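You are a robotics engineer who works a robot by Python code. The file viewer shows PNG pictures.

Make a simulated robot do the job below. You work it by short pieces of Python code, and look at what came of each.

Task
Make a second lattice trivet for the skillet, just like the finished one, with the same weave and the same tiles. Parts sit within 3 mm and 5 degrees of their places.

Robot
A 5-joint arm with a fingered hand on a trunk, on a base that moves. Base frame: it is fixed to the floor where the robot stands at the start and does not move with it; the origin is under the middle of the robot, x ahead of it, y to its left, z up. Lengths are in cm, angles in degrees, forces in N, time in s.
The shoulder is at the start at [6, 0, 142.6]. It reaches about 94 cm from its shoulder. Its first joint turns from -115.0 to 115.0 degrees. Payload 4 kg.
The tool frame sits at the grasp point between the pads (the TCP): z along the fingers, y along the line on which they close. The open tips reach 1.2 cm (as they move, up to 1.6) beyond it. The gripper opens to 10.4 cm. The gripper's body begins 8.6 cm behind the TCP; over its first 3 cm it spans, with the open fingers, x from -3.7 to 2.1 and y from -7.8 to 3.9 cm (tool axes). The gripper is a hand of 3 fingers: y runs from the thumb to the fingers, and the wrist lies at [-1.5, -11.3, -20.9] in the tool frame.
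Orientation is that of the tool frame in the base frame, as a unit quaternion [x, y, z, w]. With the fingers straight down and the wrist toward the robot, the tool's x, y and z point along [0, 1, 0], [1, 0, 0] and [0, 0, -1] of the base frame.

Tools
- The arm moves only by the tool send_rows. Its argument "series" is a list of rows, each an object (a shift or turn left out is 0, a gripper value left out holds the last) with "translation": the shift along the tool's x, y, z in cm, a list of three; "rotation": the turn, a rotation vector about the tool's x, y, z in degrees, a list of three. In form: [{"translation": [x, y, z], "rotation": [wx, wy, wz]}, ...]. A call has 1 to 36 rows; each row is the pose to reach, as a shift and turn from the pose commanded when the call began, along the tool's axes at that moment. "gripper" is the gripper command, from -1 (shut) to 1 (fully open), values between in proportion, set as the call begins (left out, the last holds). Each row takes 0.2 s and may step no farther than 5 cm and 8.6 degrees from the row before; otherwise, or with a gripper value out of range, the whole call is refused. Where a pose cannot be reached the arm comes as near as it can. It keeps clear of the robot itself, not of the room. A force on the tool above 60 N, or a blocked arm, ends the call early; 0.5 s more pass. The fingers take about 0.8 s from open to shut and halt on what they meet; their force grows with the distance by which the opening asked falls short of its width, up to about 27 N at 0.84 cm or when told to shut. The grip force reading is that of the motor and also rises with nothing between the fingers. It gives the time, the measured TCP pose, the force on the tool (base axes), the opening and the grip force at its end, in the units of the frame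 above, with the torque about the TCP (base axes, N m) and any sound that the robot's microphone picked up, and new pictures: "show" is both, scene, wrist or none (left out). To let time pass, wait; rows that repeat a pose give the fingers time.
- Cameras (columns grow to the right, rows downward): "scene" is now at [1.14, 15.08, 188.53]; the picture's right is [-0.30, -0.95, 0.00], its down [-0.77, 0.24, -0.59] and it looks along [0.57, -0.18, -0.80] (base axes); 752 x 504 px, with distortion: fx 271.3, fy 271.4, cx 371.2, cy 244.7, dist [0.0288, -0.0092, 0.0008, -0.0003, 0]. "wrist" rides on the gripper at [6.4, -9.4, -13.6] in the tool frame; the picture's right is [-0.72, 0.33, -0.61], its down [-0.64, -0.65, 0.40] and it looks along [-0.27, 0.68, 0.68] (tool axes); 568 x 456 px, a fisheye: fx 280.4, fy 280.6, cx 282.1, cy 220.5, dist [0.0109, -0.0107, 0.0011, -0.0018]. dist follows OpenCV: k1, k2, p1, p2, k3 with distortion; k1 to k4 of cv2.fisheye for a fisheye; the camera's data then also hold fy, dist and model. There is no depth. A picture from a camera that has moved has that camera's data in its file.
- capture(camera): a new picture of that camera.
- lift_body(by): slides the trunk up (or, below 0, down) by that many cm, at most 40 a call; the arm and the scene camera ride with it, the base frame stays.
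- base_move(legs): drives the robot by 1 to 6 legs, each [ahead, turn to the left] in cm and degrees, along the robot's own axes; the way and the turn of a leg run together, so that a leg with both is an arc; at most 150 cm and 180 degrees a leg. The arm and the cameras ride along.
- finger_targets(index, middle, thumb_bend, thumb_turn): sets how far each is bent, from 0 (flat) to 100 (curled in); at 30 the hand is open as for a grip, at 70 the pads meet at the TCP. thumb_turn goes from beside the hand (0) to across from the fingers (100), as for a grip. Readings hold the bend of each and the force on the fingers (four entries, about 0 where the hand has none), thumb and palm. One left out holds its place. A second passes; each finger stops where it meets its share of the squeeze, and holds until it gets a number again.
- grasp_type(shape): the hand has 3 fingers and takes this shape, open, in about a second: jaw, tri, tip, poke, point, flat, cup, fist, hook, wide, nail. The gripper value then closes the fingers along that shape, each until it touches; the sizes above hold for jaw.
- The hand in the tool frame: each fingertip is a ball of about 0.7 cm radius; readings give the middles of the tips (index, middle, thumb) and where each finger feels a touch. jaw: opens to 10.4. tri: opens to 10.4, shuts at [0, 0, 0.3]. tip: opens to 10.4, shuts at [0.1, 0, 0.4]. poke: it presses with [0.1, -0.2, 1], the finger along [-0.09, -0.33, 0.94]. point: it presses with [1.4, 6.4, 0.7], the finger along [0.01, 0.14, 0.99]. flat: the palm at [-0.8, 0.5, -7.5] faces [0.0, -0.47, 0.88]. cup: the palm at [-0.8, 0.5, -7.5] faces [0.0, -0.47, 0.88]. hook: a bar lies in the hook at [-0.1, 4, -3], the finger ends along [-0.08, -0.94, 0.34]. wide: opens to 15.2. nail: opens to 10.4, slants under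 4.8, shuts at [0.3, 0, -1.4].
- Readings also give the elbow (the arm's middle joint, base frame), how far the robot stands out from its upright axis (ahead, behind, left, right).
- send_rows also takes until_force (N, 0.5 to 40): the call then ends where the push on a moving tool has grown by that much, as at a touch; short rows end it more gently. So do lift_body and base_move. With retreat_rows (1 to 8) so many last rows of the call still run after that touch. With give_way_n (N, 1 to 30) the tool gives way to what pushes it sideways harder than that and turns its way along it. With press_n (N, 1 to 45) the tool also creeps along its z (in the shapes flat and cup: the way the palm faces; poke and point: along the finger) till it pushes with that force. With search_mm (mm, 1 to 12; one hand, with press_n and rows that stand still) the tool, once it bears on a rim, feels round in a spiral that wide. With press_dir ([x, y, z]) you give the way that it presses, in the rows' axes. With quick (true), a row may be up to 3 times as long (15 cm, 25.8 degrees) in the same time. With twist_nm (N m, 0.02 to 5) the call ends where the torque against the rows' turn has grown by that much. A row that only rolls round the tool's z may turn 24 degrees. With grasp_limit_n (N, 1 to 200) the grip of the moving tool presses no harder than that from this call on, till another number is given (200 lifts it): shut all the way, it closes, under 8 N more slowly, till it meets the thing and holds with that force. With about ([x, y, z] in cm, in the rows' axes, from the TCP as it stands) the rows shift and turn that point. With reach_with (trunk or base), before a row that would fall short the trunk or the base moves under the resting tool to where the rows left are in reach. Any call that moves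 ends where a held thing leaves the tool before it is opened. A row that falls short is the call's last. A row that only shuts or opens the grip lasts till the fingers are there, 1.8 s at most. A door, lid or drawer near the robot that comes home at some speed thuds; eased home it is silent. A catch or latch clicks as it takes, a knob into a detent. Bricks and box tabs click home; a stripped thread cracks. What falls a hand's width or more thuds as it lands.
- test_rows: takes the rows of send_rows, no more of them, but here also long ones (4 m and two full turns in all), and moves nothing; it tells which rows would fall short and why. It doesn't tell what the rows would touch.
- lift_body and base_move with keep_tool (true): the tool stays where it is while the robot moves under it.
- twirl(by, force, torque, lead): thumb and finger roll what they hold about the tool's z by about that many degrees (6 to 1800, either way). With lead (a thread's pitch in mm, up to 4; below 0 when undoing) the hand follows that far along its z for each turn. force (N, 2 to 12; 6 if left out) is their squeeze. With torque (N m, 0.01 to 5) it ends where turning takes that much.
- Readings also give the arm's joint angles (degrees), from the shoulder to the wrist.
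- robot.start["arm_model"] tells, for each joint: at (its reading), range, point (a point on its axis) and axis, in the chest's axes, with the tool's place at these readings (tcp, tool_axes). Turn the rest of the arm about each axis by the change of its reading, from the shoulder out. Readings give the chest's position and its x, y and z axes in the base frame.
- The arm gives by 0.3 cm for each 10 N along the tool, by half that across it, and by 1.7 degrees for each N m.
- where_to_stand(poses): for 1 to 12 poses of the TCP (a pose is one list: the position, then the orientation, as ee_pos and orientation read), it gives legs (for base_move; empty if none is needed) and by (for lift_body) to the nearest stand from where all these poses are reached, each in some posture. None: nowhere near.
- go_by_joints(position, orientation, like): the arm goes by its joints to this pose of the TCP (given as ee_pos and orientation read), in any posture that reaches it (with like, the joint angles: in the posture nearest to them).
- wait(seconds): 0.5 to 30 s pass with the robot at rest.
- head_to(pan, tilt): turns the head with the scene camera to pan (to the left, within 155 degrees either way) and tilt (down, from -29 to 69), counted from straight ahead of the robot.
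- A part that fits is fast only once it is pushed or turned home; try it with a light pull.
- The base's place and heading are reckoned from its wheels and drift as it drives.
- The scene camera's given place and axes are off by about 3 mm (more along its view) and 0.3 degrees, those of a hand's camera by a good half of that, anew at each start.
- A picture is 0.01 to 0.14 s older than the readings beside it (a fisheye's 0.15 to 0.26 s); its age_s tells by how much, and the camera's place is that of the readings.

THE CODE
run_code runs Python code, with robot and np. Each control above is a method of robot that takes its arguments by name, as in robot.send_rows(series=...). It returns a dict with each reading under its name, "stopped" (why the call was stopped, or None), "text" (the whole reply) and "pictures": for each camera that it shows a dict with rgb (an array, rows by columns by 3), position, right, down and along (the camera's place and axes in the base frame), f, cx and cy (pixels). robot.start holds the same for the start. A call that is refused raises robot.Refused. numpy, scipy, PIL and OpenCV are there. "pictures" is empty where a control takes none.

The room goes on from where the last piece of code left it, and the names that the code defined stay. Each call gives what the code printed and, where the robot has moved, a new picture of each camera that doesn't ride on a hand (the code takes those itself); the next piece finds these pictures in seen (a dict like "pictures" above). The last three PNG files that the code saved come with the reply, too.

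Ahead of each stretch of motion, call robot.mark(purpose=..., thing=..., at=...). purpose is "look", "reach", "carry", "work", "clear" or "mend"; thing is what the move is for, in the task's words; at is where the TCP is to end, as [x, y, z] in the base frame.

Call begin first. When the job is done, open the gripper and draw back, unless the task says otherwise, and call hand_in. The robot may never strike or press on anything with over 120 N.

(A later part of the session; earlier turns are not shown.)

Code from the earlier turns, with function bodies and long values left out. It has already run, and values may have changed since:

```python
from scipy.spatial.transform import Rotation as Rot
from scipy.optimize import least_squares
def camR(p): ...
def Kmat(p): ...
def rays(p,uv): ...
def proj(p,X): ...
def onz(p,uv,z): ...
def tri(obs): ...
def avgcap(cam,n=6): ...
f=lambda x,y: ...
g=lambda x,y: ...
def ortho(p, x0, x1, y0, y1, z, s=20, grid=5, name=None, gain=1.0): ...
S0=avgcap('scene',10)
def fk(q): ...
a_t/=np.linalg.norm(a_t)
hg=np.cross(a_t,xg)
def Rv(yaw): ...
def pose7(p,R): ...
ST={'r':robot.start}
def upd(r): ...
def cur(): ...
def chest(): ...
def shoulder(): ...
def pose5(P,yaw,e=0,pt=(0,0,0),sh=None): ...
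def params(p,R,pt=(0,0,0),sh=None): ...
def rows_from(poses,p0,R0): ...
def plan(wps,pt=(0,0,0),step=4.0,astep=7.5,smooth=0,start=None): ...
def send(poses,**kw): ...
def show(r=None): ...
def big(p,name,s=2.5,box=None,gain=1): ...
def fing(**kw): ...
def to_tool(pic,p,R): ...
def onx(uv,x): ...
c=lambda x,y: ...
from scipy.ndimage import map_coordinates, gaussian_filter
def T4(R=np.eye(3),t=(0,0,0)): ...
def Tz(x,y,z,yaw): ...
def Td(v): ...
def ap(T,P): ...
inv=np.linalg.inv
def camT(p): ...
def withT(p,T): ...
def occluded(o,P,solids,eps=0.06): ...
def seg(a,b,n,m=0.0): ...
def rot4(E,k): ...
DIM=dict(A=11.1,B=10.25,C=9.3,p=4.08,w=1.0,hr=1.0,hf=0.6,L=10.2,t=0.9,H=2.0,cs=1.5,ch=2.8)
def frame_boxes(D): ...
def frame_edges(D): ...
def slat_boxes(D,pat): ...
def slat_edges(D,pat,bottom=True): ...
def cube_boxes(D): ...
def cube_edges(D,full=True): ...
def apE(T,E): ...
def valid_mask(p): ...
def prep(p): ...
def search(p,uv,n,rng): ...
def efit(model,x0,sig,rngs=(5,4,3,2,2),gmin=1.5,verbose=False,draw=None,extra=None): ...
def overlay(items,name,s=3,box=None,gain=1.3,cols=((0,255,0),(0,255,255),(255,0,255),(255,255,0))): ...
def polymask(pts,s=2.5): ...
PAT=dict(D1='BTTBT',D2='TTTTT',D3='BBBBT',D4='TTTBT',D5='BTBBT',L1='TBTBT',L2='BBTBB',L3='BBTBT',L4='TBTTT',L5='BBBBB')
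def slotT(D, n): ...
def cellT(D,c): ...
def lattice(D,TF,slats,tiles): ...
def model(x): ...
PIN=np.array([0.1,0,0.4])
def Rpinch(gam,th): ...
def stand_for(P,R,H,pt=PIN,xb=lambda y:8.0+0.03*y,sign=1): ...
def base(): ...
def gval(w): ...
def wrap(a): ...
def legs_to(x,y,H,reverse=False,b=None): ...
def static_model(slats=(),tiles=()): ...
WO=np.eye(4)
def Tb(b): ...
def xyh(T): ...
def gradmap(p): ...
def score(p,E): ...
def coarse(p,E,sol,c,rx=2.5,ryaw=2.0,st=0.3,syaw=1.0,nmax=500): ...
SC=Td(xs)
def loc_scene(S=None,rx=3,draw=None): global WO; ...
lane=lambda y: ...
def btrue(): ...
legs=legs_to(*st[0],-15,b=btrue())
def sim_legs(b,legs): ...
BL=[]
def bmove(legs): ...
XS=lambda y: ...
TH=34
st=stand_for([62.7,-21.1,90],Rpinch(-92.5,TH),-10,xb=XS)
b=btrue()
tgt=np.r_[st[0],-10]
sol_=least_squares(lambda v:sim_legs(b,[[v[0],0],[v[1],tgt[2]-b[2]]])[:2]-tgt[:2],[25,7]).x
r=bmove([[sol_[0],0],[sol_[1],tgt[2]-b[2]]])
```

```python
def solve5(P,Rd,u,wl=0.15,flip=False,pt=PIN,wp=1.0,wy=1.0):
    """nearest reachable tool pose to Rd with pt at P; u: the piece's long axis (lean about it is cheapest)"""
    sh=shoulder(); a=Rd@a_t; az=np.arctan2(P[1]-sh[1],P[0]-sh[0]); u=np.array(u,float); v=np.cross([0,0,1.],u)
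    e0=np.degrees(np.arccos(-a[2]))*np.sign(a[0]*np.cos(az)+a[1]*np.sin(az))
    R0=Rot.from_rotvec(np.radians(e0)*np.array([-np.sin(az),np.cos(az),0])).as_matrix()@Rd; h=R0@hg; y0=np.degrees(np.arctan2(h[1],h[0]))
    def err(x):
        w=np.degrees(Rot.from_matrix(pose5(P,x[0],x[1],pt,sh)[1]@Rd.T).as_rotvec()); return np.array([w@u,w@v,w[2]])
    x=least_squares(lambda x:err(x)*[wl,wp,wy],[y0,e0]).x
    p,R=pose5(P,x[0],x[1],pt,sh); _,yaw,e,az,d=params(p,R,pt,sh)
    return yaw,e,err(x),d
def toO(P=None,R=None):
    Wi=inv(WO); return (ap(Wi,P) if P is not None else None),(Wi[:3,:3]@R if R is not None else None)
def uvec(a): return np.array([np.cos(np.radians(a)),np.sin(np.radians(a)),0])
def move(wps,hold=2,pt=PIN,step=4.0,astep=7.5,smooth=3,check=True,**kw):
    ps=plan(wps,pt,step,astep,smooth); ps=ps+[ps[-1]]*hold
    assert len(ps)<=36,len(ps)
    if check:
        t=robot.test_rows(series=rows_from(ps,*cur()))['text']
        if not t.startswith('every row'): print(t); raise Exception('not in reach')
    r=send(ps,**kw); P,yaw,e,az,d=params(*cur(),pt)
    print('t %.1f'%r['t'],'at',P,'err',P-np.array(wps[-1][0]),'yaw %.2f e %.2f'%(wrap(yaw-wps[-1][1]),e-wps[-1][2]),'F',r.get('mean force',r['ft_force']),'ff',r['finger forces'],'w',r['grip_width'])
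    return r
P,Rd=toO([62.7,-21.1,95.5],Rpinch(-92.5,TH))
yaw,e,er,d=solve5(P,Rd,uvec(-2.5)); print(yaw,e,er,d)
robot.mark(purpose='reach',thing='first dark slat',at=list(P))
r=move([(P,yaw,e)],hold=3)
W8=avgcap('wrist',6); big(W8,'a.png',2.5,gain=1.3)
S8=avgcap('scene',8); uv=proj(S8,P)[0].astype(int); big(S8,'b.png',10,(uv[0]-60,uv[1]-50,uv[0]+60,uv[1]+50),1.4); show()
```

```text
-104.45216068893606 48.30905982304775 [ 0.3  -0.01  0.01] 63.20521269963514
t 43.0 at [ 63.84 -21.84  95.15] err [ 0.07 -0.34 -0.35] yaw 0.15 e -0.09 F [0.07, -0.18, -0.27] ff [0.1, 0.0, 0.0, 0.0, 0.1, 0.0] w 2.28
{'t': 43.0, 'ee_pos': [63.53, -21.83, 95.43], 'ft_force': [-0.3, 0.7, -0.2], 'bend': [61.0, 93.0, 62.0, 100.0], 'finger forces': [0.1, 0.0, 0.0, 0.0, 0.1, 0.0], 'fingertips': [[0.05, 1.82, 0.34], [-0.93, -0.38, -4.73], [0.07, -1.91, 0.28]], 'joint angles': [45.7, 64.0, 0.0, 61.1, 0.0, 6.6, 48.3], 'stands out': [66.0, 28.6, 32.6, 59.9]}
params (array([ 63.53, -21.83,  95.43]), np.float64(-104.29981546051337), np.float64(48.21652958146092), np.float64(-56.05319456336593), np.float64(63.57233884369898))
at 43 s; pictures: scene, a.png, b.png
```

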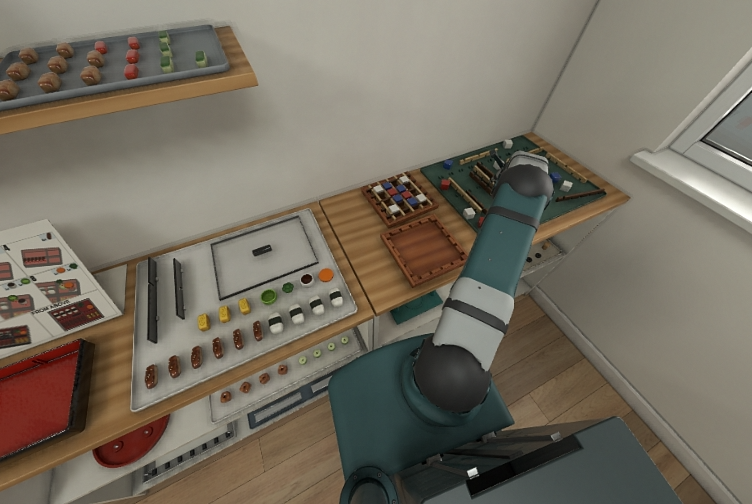

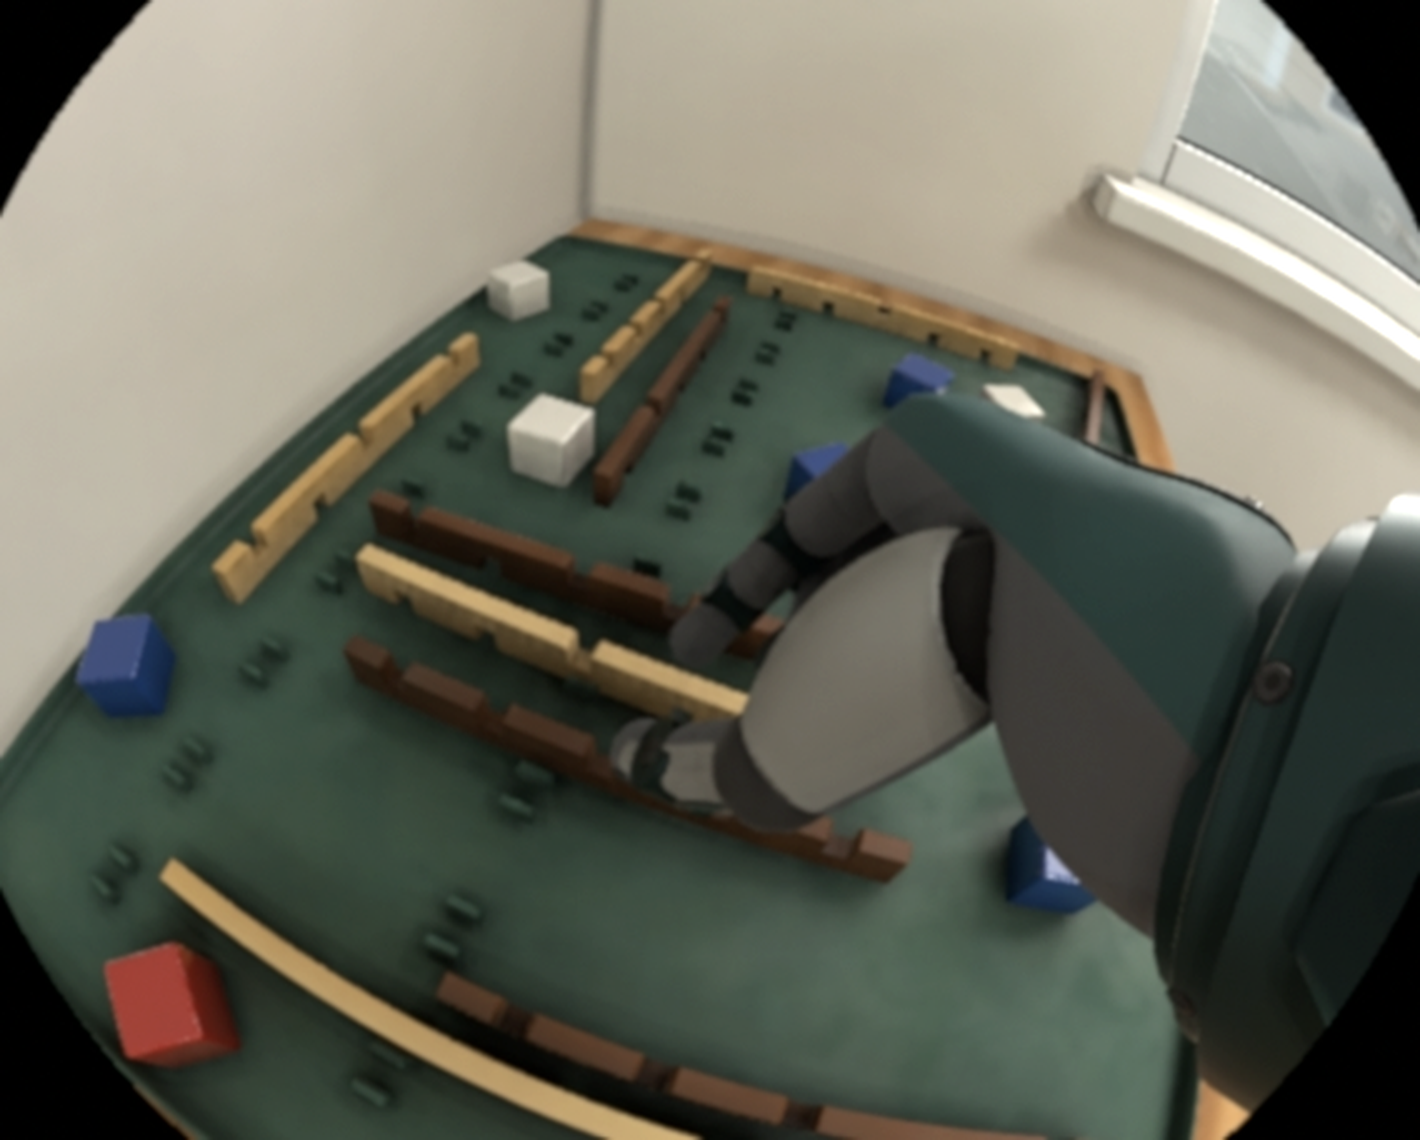

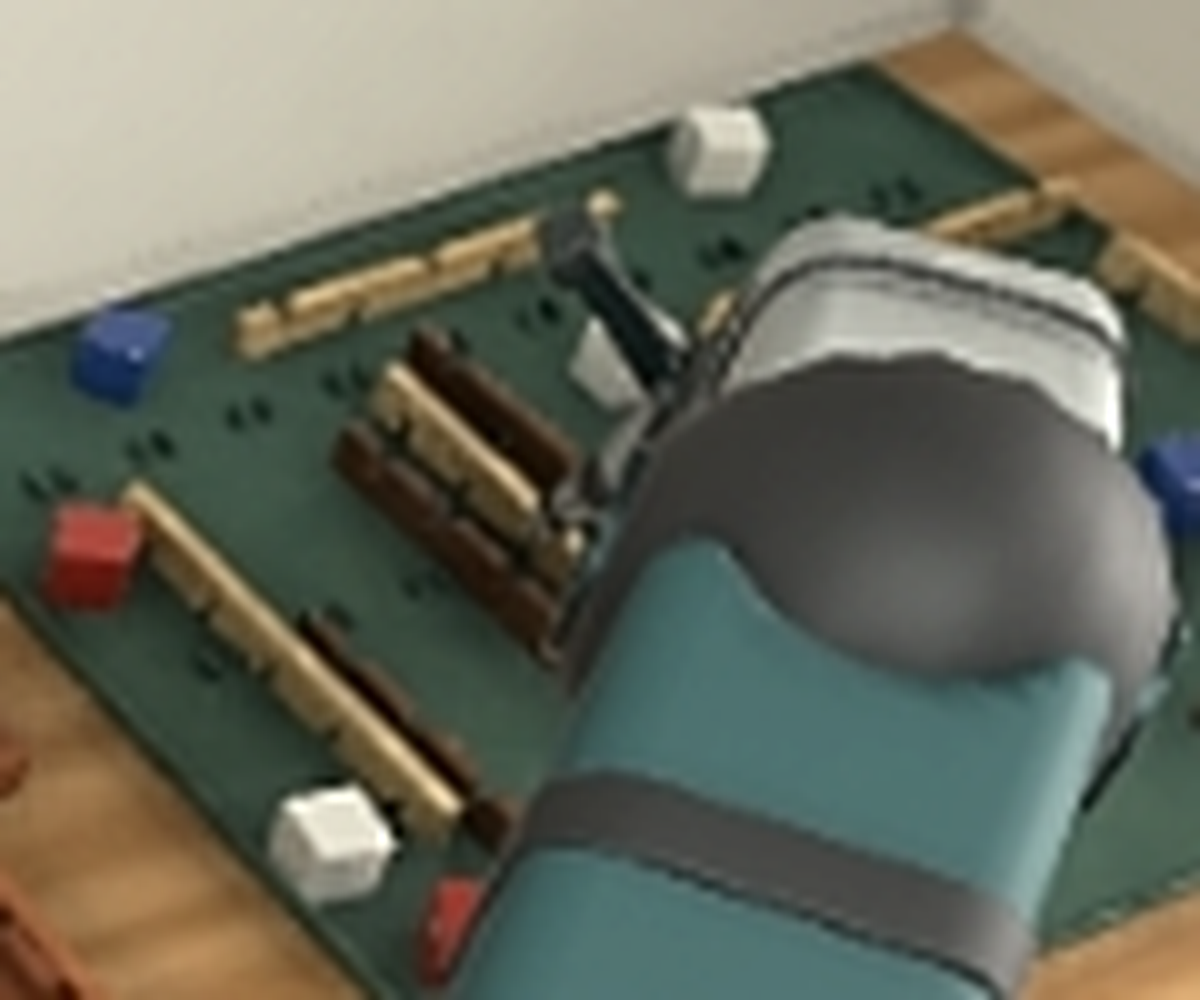

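```python
BODY=[(870,420),(900,385),(960,385),(1100,435),(1260,490),(1310,530),(1420,480),(1420,1140),(1200,1140),(1150,1000),(1145,945),(1050,850),(985,745),(830,830),(770,845),(705,790),(720,720),(760,640),(800,580)]
HM_TIP=polymask([BODY,[(655,640),(690,590),(770,510),(880,410),(900,520),(780,620),(710,680),(670,675)],[(598,745),(630,705),(730,705),(740,825),(640,810),(605,785)]])
HM_SHUT=polymask([BODY,[(640,660),(680,600),(770,510),(880,410),(900,520),(780,620),(700,700),(650,695)],[(610,730),(640,690),(740,690),(740,810),(650,795),(615,770)]])
def wshot(mask=None,n=5):
    p=avgcap('wrist',n); p['mask']=HM_TIP if mask is None else mask; prep(p); gradmap(p); p['ee']=cur(); p['WO']=WO.copy(); return p
W8['mask']=HM_TIP; prep(W8); gradmap(W8); W8['ee']=cur(); W8['WO']=WO.copy()
print('cam in tool',to_tool(W8,*cur())['position'])
# parts on the mat, world frame: x, y, direction in which the pattern runs
MAT={'D2':[64.7,-20.9,-2.5],'L3':[66.9,-24.7,175.5],'D1':[68.3,-28.0,-2.0],'L5':[66.0,-10.7,-2.3],'D4':[56.0,-12.1,178.0],
     'L1':[82.8,-32.0,-92.0],'L4':[73.7,-51.4,88.5],'D5':[70.0,-43.2,-91],'L2':[59.3,-59.9,-2],'D3':[44.6,-50,76.5]}
CUB={'red1':[74.0,-7.3,-30],'white1':[57.3,-5.8,-10],'red2':[51.3,-7.3,-33],'blue1':[49.2,-22.1,-2],'blue2':[84.2,-16.7,35],'white2':[73.8,-35.8,-8],'blue3':[60.4,-37.6,40],'blue4':[56.7,-49.3,-25],'white3':[51.0,-49.3,28],'white4':[83.7,-50.0,-25]}
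ZM=88.2
def part(n,v,z,D=None):
    D=D or DIM; T=Tz(v[0],v[1],z,v[2])
    return (apE(T,slat_edges(D,PAT[n])),(T,slat_boxes(D,PAT[n]))) if n in PAT else (apE(T,cube_edges(D)),(T,cube_boxes(D)))
def allparts(z=None):
    z=ZM if z is None else z; o=[part(n,v,z) for n,v in list(MAT.items())+list(CUB.items())]; return np.vstack([a for a,_ in o]),[b for _,b in o]
E,sol=allparts(); p=withT(W8,WO@camT(W8))
overlay([(p,E,sol)],'a.png',2.5,(0,0,568,456))
p=withT(S0,camT(S0)@SC); overlay([(p,E,sol)],'b.png')
```

```text
cam in tool [  6.53  -9.51 -13.5 ]
at 43 s; pictures: a.png, b.png
```

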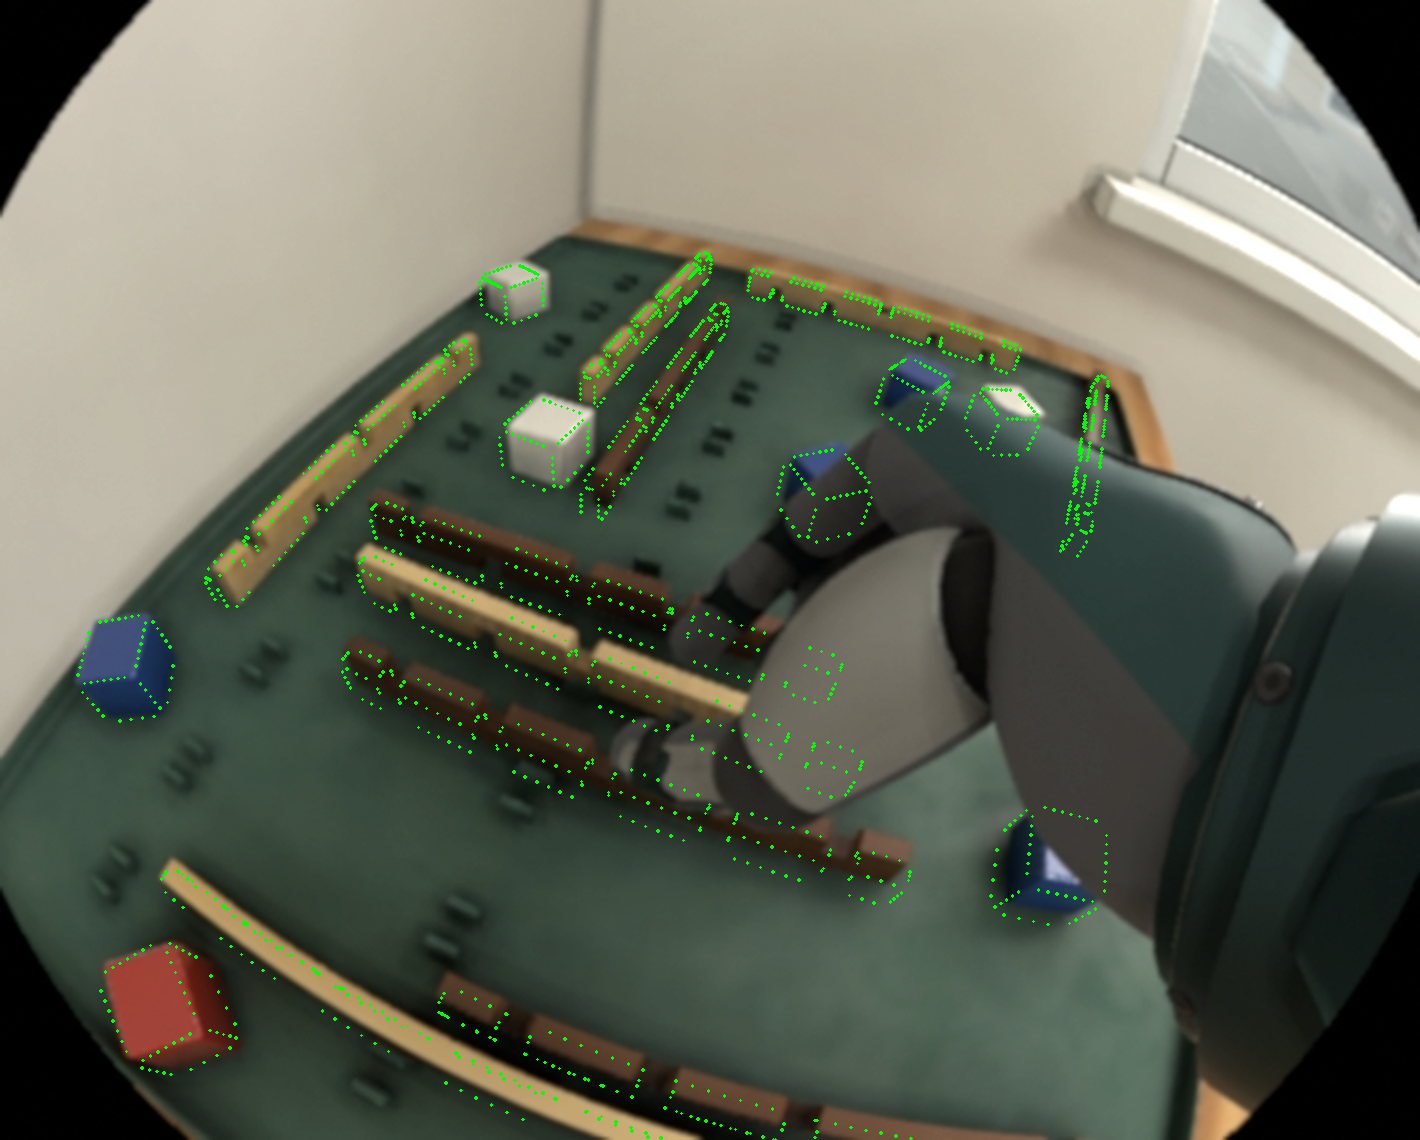

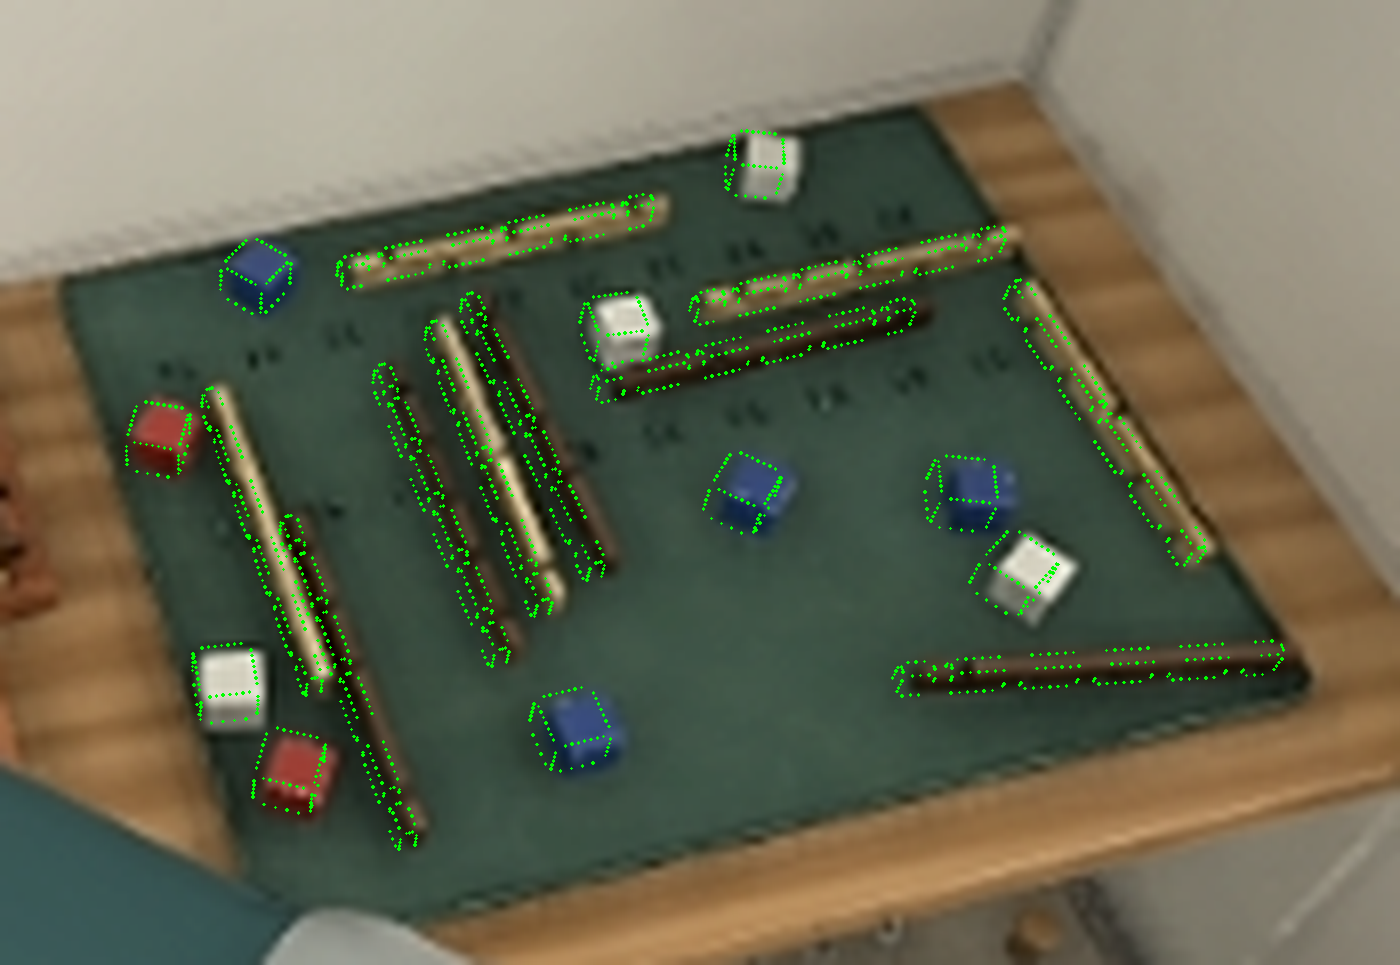

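```python
def vis_filter(p,E,sol):
    uv=proj(p,E[:,:3]); m=valid_mask(p); ui=np.round(uv).astype(int); ok=(ui[:,0]>=0)&(ui[:,0]<m.shape[1])&(ui[:,1]>=0)&(ui[:,1]<m.shape[0])
    ok[ok]=m[ui[ok,1],ui[ok,0]]; return E[ok&~occluded(p['position'],E[:,:3],sol)]
def scores(p,E,Ts):
    g=gradmap(p); Ts=np.array(Ts); P=np.einsum('kij,nj->kni',Ts[:,:3,:3],E[:,:3])+Ts[:,None,:3,3]; Dd=np.einsum('kij,nj->kni',Ts[:,:3,:3],E[:,3:])
    uv=proj(p,P.reshape(-1,3)); t=proj(p,(P+.05*Dd).reshape(-1,3))-uv; a=2*np.arctan2(t[:,1],t[:,0]); c=[uv[:,1],uv[:,0]]
    return -(map_coordinates(g[...,0],c,order=1)*np.cos(a)+map_coordinates(g[...,1],c,order=1)*np.sin(a)).reshape(len(Ts),-1).mean(1)
def coarse_part(pics,n,v,z,rx=1.0,st=0.1,ryaw=2,syaw=1,others=(),rz=0):
    E,s=part(n,v,z); G=[(dx,dy,dz,yw) for dx in np.arange(-rx,rx+.01,st) for dy in np.arange(-rx,rx+.01,st) for yw in np.arange(-ryaw,ryaw+.01,syaw) for dz in np.arange(-rz,rz+.01,0.2)]
    B=Tz(-v[0],-v[1],0,0); Ts=[Tz(v[0]+dx,v[1]+dy,dz,yw)@B for dx,dy,dz,yw in G]; tot=0
    for p in pics:
        Ev=vis_filter(p,E,[s]+list(others))
        if len(Ev)>8: tot=tot+np.concatenate([scores(p,Ev,Ts[i:i+1500]) for i in range(0,len(Ts),1500)])*len(Ev)/len(E)
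    g=G[int(np.argmax(tot))]; return [v[0]+g[0],v[1]+g[1],v[2]+g[3]],z+g[2],float(np.max(tot))
prep(S0); gradmap(S0); S0w=withT(S0,camT(S0)@SC)
for D_ in (MAT,CUB):
    for n in D_:
        v,_,s=coarse_part([S0w],n,D_[n],ZM,rx=1.2,st=0.15,ryaw=2 if n in PAT else 16,syaw=1 if n in PAT else 4); D_[n]=v; print(n,np.round(v,1),round(s,2),end='; ')
names=list(MAT)+list(CUB)
E,sol=allparts(); p=withT(W8,WO@camT(W8))
s,T=coarse(p,vis_filter(p,E,sol),[],(64,-21),rx=1.2,st=0.15,ryaw=1,syaw=0.5); print(s,xyh(T))
W8w=withT(W8,inv(T)@WO@camT(W8))
kk=['t','H','L','w','cs','ch']
def model(x):
    D=dict(DIM); D.update(zip(kk,x[:6])); o=[part(n,x[13+3*i:16+3*i],x[6],D) for i,n in enumerate(names)]
    E=np.vstack([a for a,_ in o]); sol=[b for _,b in o]
    return [(withT(W8w,camT(W8w)@Td(x[7:13])),E,sol),(S0w,E,sol)]
x0=np.r_[[DIM[k] for k in kk],ZM,np.zeros(6),np.concatenate([{**MAT,**CUB}[n] for n in names])]
x,info=efit(model,x0,np.r_[[.2]*6,.5,[.5]*6,np.tile([.5,.5,5],20)],rngs=(3,3,2,2,1.5,1.5),verbose=True)
print(dict(zip(kk,x[:6].round(3).tolist())),x[6],x[7:13]); m=model(x)
overlay([m[0]],'a.png',4,(70,150,400,440)); overlay([m[1]],'b.png')
```

```text
D2 [ 64.4 -21.5  -0.5] 0.22; L3 [ 66.6 -25.3 176.5] 0.48; D1 [ 67.4 -27.4  -4. ] 0.35; L5 [ 65.8 -11.2  -3.3] 0.54; D4 [ 55.8 -12.6 180. ] 0.36; L1 [ 82.8 -32.9 -92. ] 0.33; L4 [ 74.2 -52.6  87.5] 0.29; D5 [ 69.6 -43.5 -91. ] 0.28; L2 [ 58.7 -60.2  -3. ] 0.34; D3 [ 44.2 -50.3  74.5] 0.31; red1 [ 73.8  -7.8 -34. ] 0.45; white1 [ 56.8  -6.  -14. ] 0.59; red2 [ 50.6  -7.6 -37. ] 0.51; blue1 [ 48.6 -22.8  -6. ] 0.37; blue2 [ 83.6 -17.2  31. ] 0.31; white2 [ 73.4 -36.2  -8. ] 0.53; blue3 [ 59.6 -38.2  40. ] 0.44; blue4 [ 56.  -50.2 -29. ] 0.38; white3 [ 50.2 -50.   28. ] 0.62; white4 [ 83.  -50.8 -33. ] 0.53; 0.42434828845582884 [ 0.12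 -0.56  0.5 ]
n 2979 med 0.28 inl 0.83
{'t': 0.869, 'H': 1.909, 'L': 10.244, 'w': 0.923, 'cs': 1.541, 'ch': 2.594} 88.33402144123802 [-0.04 -0.14  0.19 -0.08 -0.   -0.1 ]
at 43 s; pictures: a.png, b.png
```

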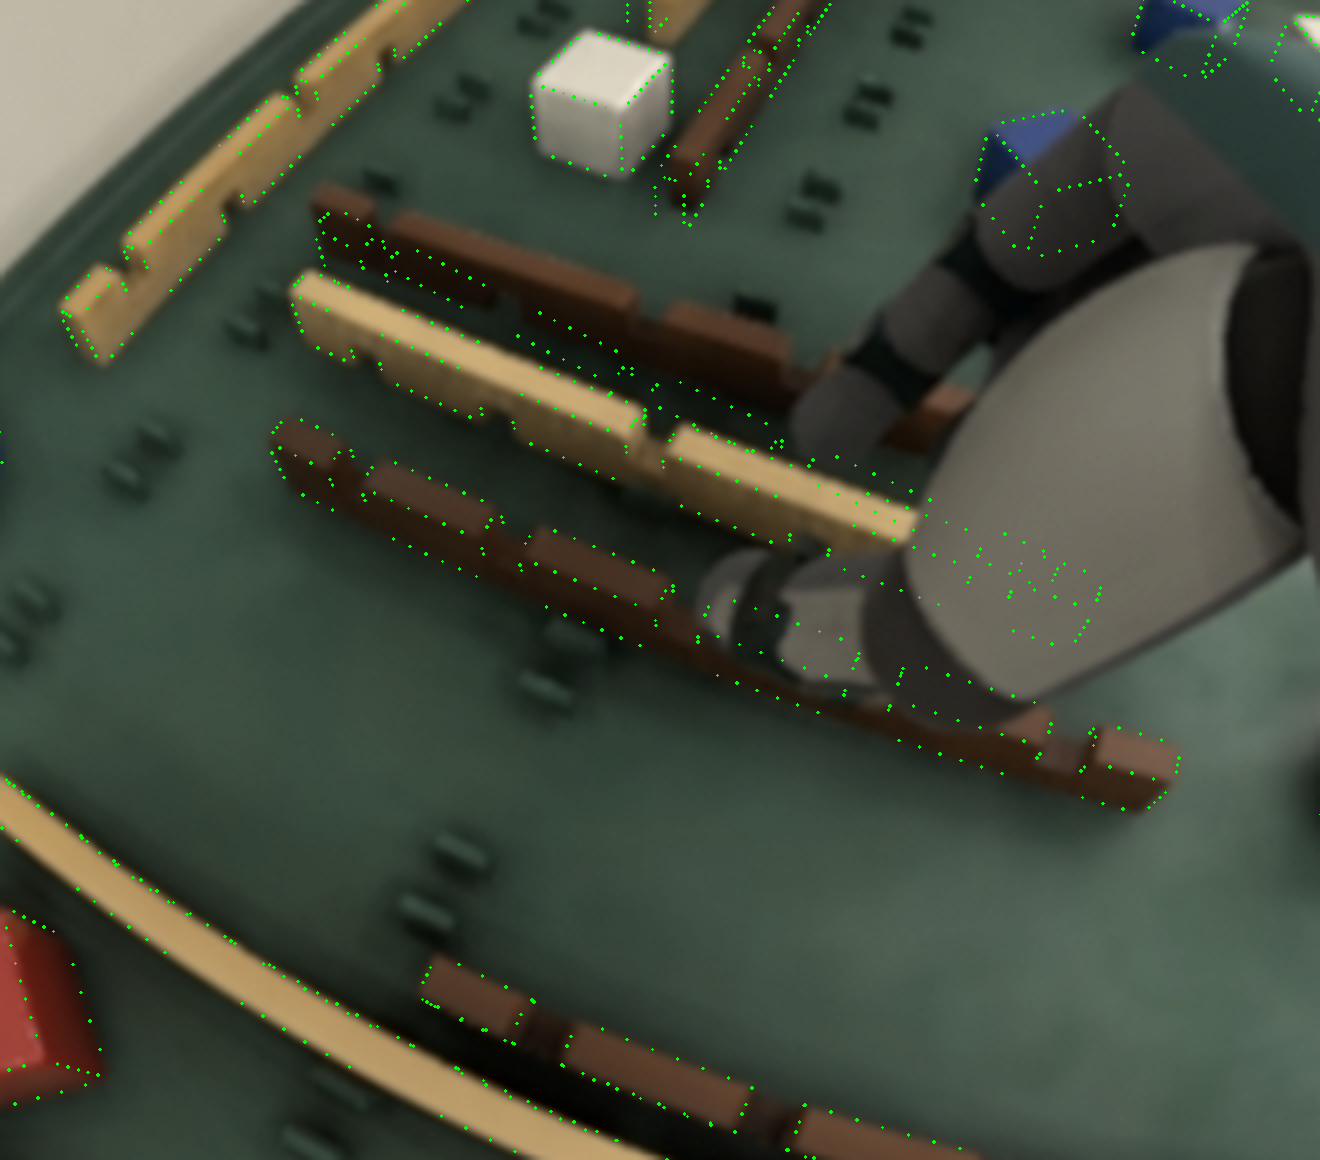

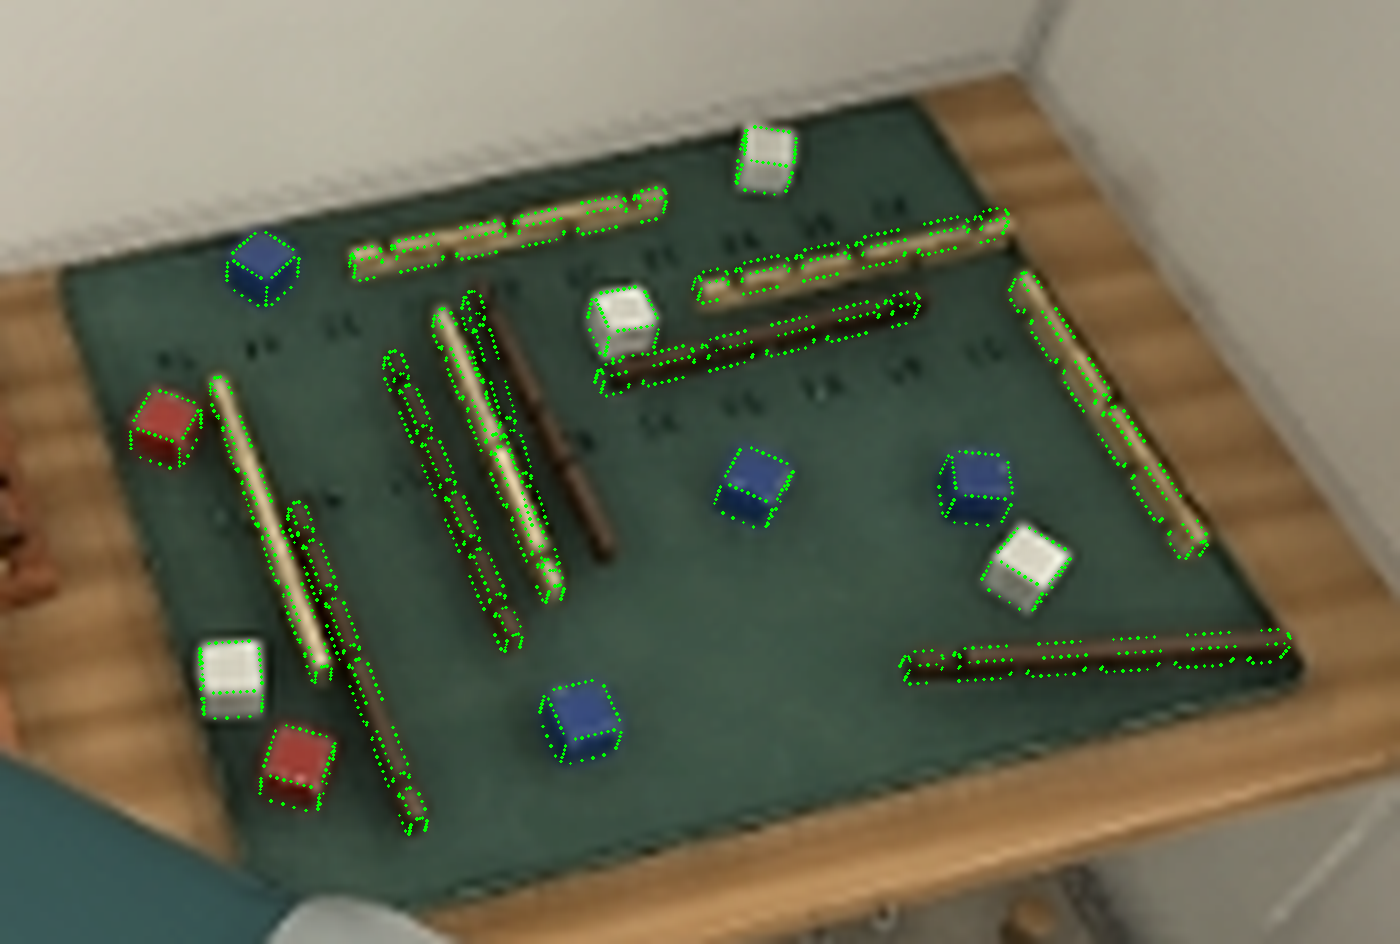

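```python
DIM.update(t=0.86,H=1.9,L=10.24,w=0.93,cs=1.54,ch=2.6); ZM=x[6]
for i,n in enumerate(names): (MAT if n in PAT else CUB)[n]=list(x[13+3*i:16+3*i])
W8w=withT(W8w,camT(W8w)@Td(x[7:13]))
MAT['D1']=[68.1,-28.6,-1.2]; MAT['L4']=[73.3,-52.0,88]; MAT['D5']=[69.3,-44.0,-91]
for n in ['D1','L4','D5']:
    MAT[n],_,s=coarse_part([W8w],n,MAT[n],ZM,rx=0.5,st=0.1,ryaw=1.5,syaw=0.5); print(n,MAT[n],s)
x0=np.r_[[DIM[k] for k in kk],ZM,np.zeros(6),np.concatenate([{**MAT,**CUB}[n] for n in names])]
x,info=efit(model,x0,np.r_[[.2]*6,.5,[.5]*6,np.tile([.5,.5,5],20)],rngs=(2,2,1.5,1.5),verbose=True)
print(dict(zip(kk,x[:6].round(3).tolist())),x[6],x[7:13]); m=model(x); ZM=x[6]
for i,n in enumerate(names): (MAT if n in PAT else CUB)[n]=[float(v) for v in x[13+3*i:16+3*i]]; print(n,x[13+3*i:16+3*i],end='; ')
overlay([m[0]],'a.png',3.2,(20,80,470,440))
Tc=camT(m[0][0]); Tco=camT(W8)@inv(Tc)   # reported frame <- world, as this picture sees it
print('\nodo<-world',xyh(Tco),Tco[2,3],np.degrees(Rot.from_matrix(Tco[:3,:3]).as_rotvec()))
T=Tco@Tz(*MAT['D2'][:2],ZM,MAT['D2'][2]); print('D2 in odo',T[:3,3],np.degrees(Rot.from_matrix(T[:3,:3]).as_euler('xyz')))
pe,Re=cur(); print('D2 in tool',inv(T4(Re,pe))@T)
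WTn=withT(W8,inv(T4(Re,pe))@camT(W8)); print('tips',proj(WTn,ST['r']['fingertips'])*2.5)
```

```text
D1 [np.float64(68.3), np.float64(-28.900000000000002), np.float64(-1.2)] 0.25155246356749456
L4 [np.float64(73.3), np.float64(-51.9), np.float64(88.0)] 0.41802221586616023
D5 [np.float64(69.5), np.float64(-44.3), np.float64(-90.5)] 0.38180516500568973
n 3156 med 0.25 inl 0.87
{'t': 0.877, 'H': 1.917, 'L': 10.235, 'w': 0.95, 'cs': 1.541, 'ch': 2.585} 88.35910762570796 [-0.    0.01 -0.01  0.04 -0.03 -0.02]
D2 [ 64.61 -21.7   -2.2 ]; L3 [ 66.82 -25.41 176.03]; D1 [ 68.34 -28.87  -1.33]; L5 [ 65.81 -11.24  -2.22]; D4 [ 55.93 -12.7  178.19]; L1 [ 82.27 -32.77 -92.19]; L4 [ 73.36 -51.89  87.9 ]; D5 [ 69.54 -44.36 -90.72]; L2 [ 58.89 -60.23  -2.75]; D3 [ 44.36 -50.57  76.81]; red1 [ 73.74  -7.74 -42.04]; white1 [ 56.63  -5.97 -14.05]; red2 [ 50.54  -7.57 -33.67]; blue1 [ 48.61 -22.63   0.09]; blue2 [ 83.79 -17.1   31.93]; white2 [ 73.21 -36.31  -4.92]; blue3 [ 59.76 -38.22  41.77]; blue4 [ 55.96 -50.1  -21.26]; white3 [ 50.26 -49.92  31.24]; white4 [ 82.93 -50.67 -30.56]; 
odo<-world [ 1.32 -0.5   0.19] -0.04141466261889093 [-0.04 -0.07  0.19]
D2 in odo [ 65.89 -21.93  88.42] [-0.03 -0.08 -2.01]
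D2 in tool [[ 0.83 -0.01  0.56 -1.94]
 [-0.01 -1.   -0.01  0.03]
 [ 0.56 -0.   -0.83  7.14]
 [ 0.    0.    0.    1.  ]]
tips [[699.82 640.02]
 [847.87 667.1 ]
 [649.37 751.98]]
at 43 s; pictures: a.png
```

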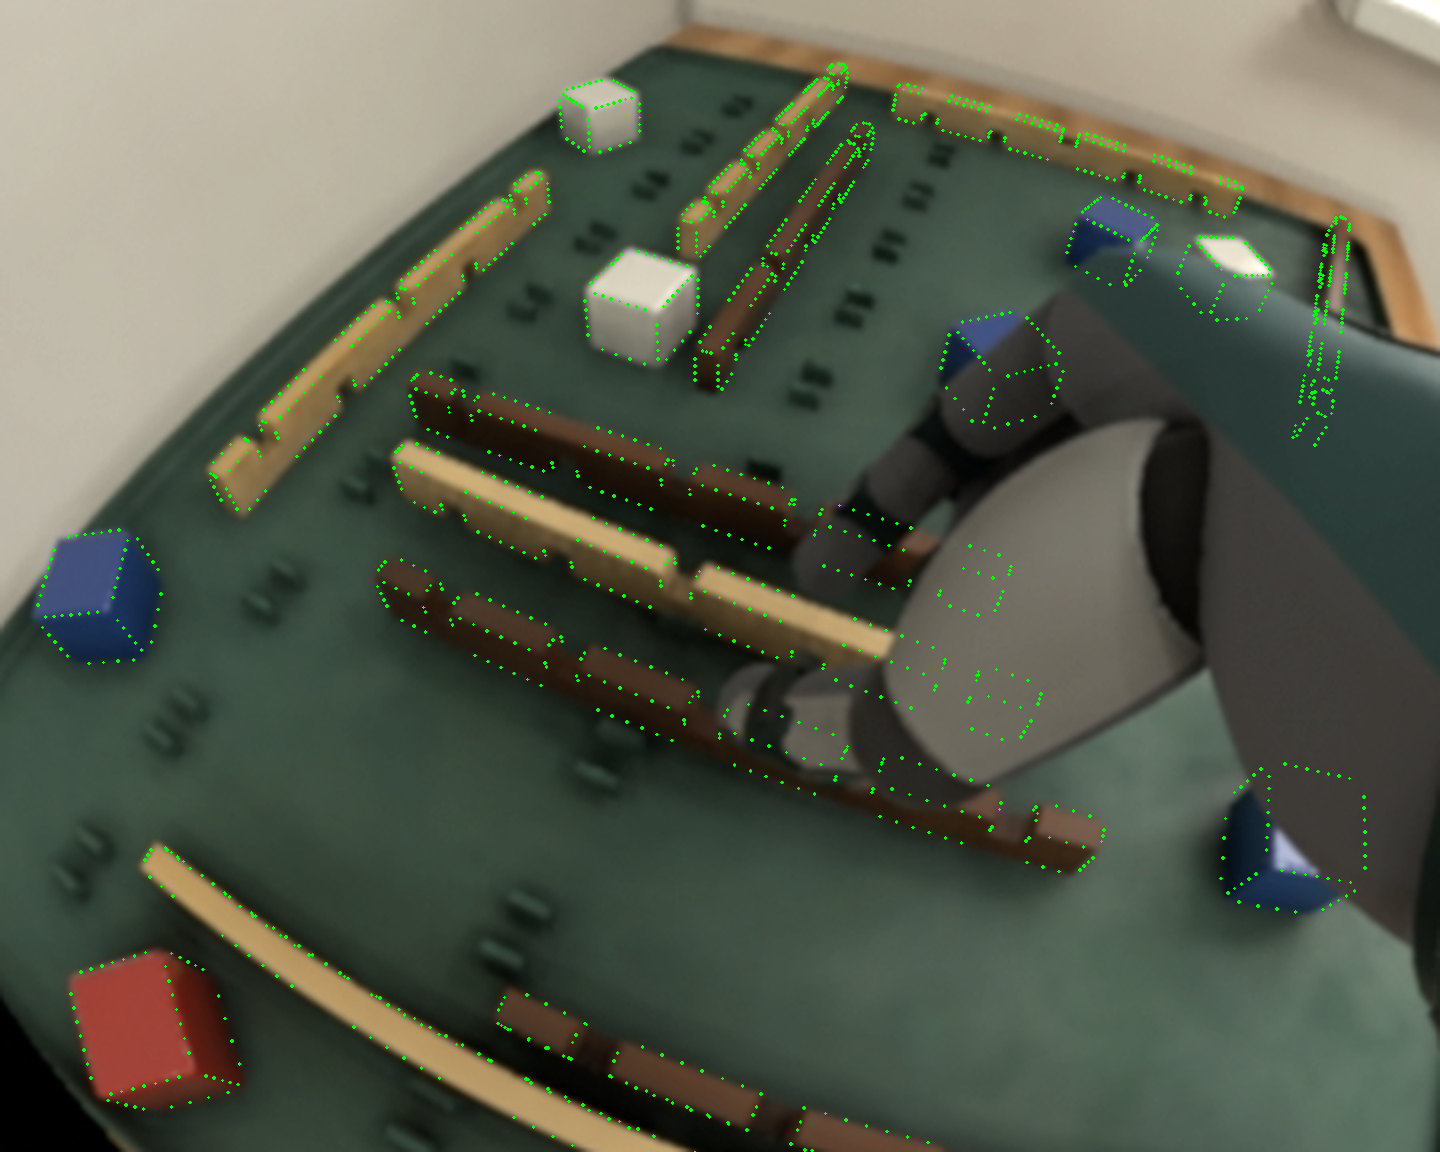

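```python
WT=WTn
for n,uv in [('tip',(698,640)),('DIP',(730,598)),('PIP',(790,537)),('MCP',(890,470)),('ttip',(645,750)),('tIP',(655,757)),('tMP',(755,775))]:
    uv=np.array(uv)/2.5-.3
    print(n,[onx(uv,xx).round(2).tolist() for xx in (0.1,0.3)])
big(W8,'a.png',8,(230,170,380,340),2.2)
```

```text
tip [[0.1, 1.84, 0.4], [0.3, 1.48, -0.03]]
DIP [[0.1, 3.07, -0.37], [0.3, 2.68, -0.78]]
PIP [[0.1, 4.44, -2.28], [0.3, 4.01, -2.63]]
MCP [[0.1, 4.72, -5.77], [0.3, 4.28, -6.01]]
ttip [[0.1, -1.79, 0.55], [0.3, -2.03, 0.11]]
tIP [[0.1, -2.15, -0.12], [0.3, -2.38, -0.54]]
tMP [[0.1, -3.51, -4.21], [0.3, -3.7, -4.5]]
at 43 s; pictures: a.png
```

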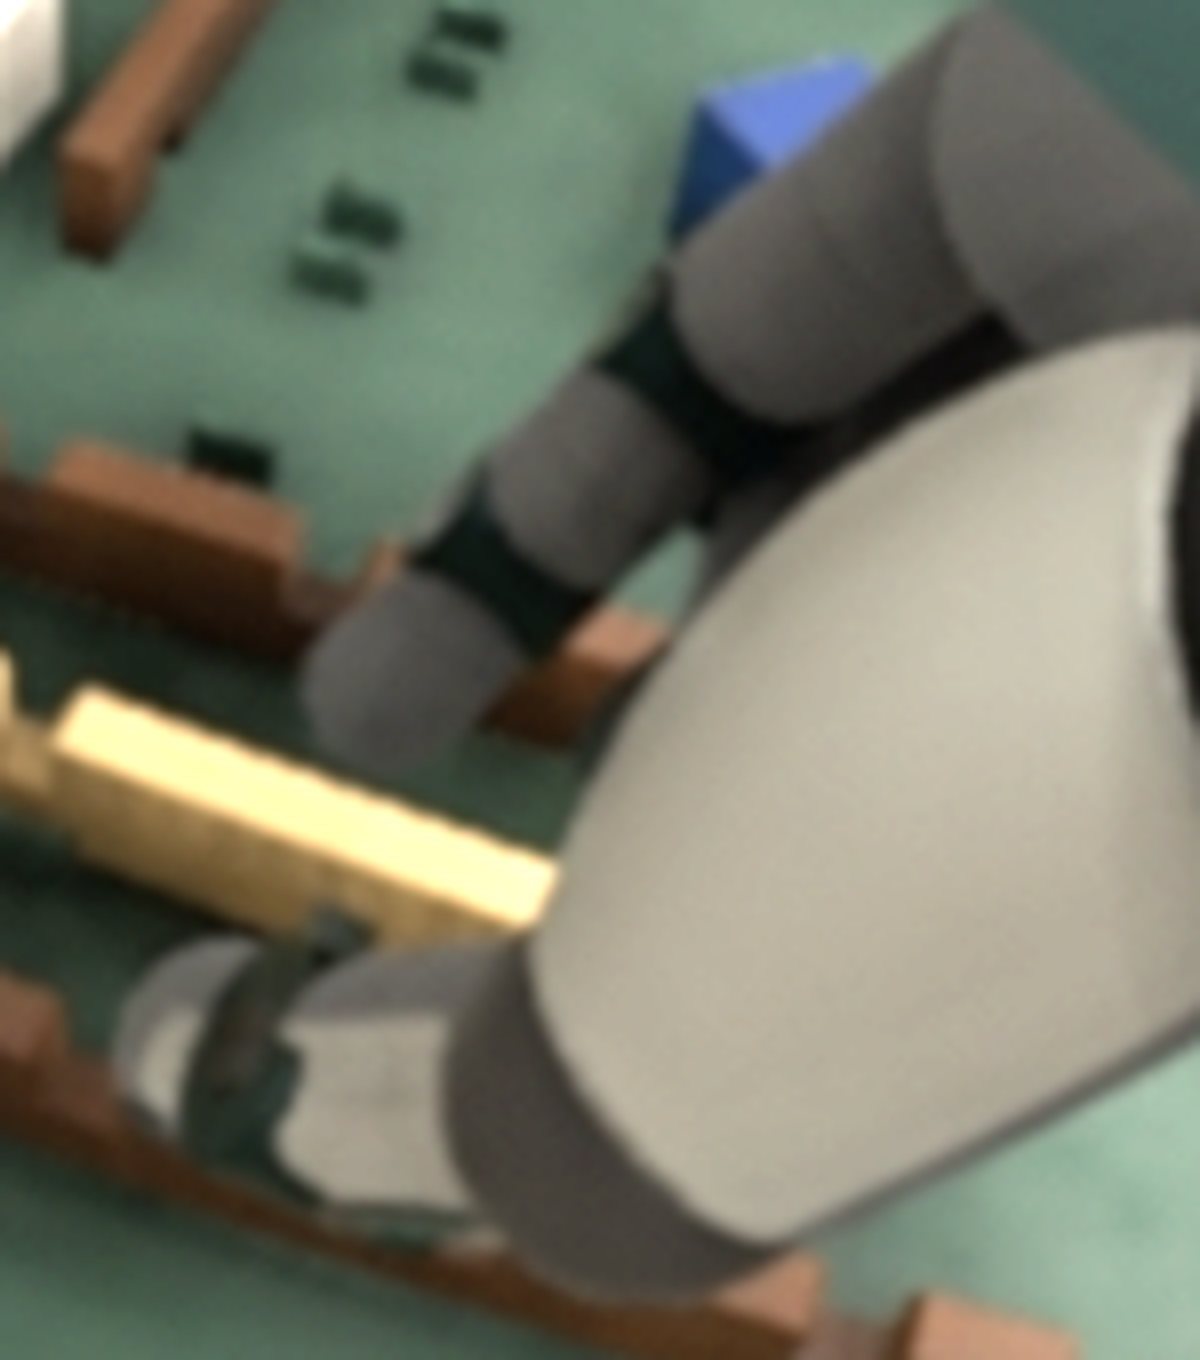

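```python
WO=Tz(0,0,0,0)@inv(Tz(Tco[0,3],Tco[1,3],0,xyh(Tco)[2]))
DEPTH=0.47
P=ap(T,[-2.0,0,DIM['H']-DEPTH]); gam=xyh(T)[2]-90
yaw,e,er,d=solve5(P,Rpinch(gam,TH),uvec(gam+90)); print(P,yaw,e,er,d)
robot.mark(purpose='reach',thing='first dark slat',at=list(P))
r=move([(P,yaw,e)],hold=3,step=0.8,gripper=gval(1.65),until_force=2.5); show()
W9=wshot(HM_SHUT); big(W9,'a.png',5,(130,170,410,400),1.8)
print([k for k in r if k not in ('text','pictures')])
```

```text
[ 63.89 -21.86  89.84] -103.46328707686291 49.29143477048094 [-0.95  0.03 -0.04] 64.09427885694762
t 45.8 at [ 63.86 -21.78  90.16] err [-0.03  0.08  0.32] yaw 0.04 e 0.01 F [0.41, -0.19, -0.15] ff [0.0, 0.0, 0.1, 0.0, 0.0, 0.0] w 1.67
{'t': 45.8, 'ee_pos': [63.55, -21.76, 90.44], 'ft_force': [-0.4, 0.6, -0.4], 'bend': [63.0, 93.0, 64.0, 100.0], 'finger forces': [0.0, 0.0, 0.1, 0.0, 0.0, 0.0], 'fingertips': [[0.02, 1.56, 0.42], [-0.93, -0.38, -4.73], [0.0, -1.66, 0.31]], 'joint angles': [45.7, 69.6, 0.0, 59.3, 0.0, 1.8, 47.5], 'stands out': [66.1, 28.6, 32.6, 59.8]}
params (array([ 63.55, -21.76,  90.44]), np.float64(-103.42175468209325), np.float64(49.303463347539015), np.float64(-55.98960494536313), np.float64(63.96738624648796))
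['stopped', 't', 'ee_pos', 'orientation', 'ft_force', 'mean force', 'ft_torque', 'grip_width', 'grasp_force', 'shape', 'bend', 'finger forces', 'fingertips', 'joint angles', 'elbow', "joints allow a turn about the tool's z of", 'trunk travel left (down, up)', 'robot x, y, heading', 'stands out', 'chest position', 'chest axes', 'head pan, tilt', 'stops so far']
at 46 s; pictures: scene, a.png
```

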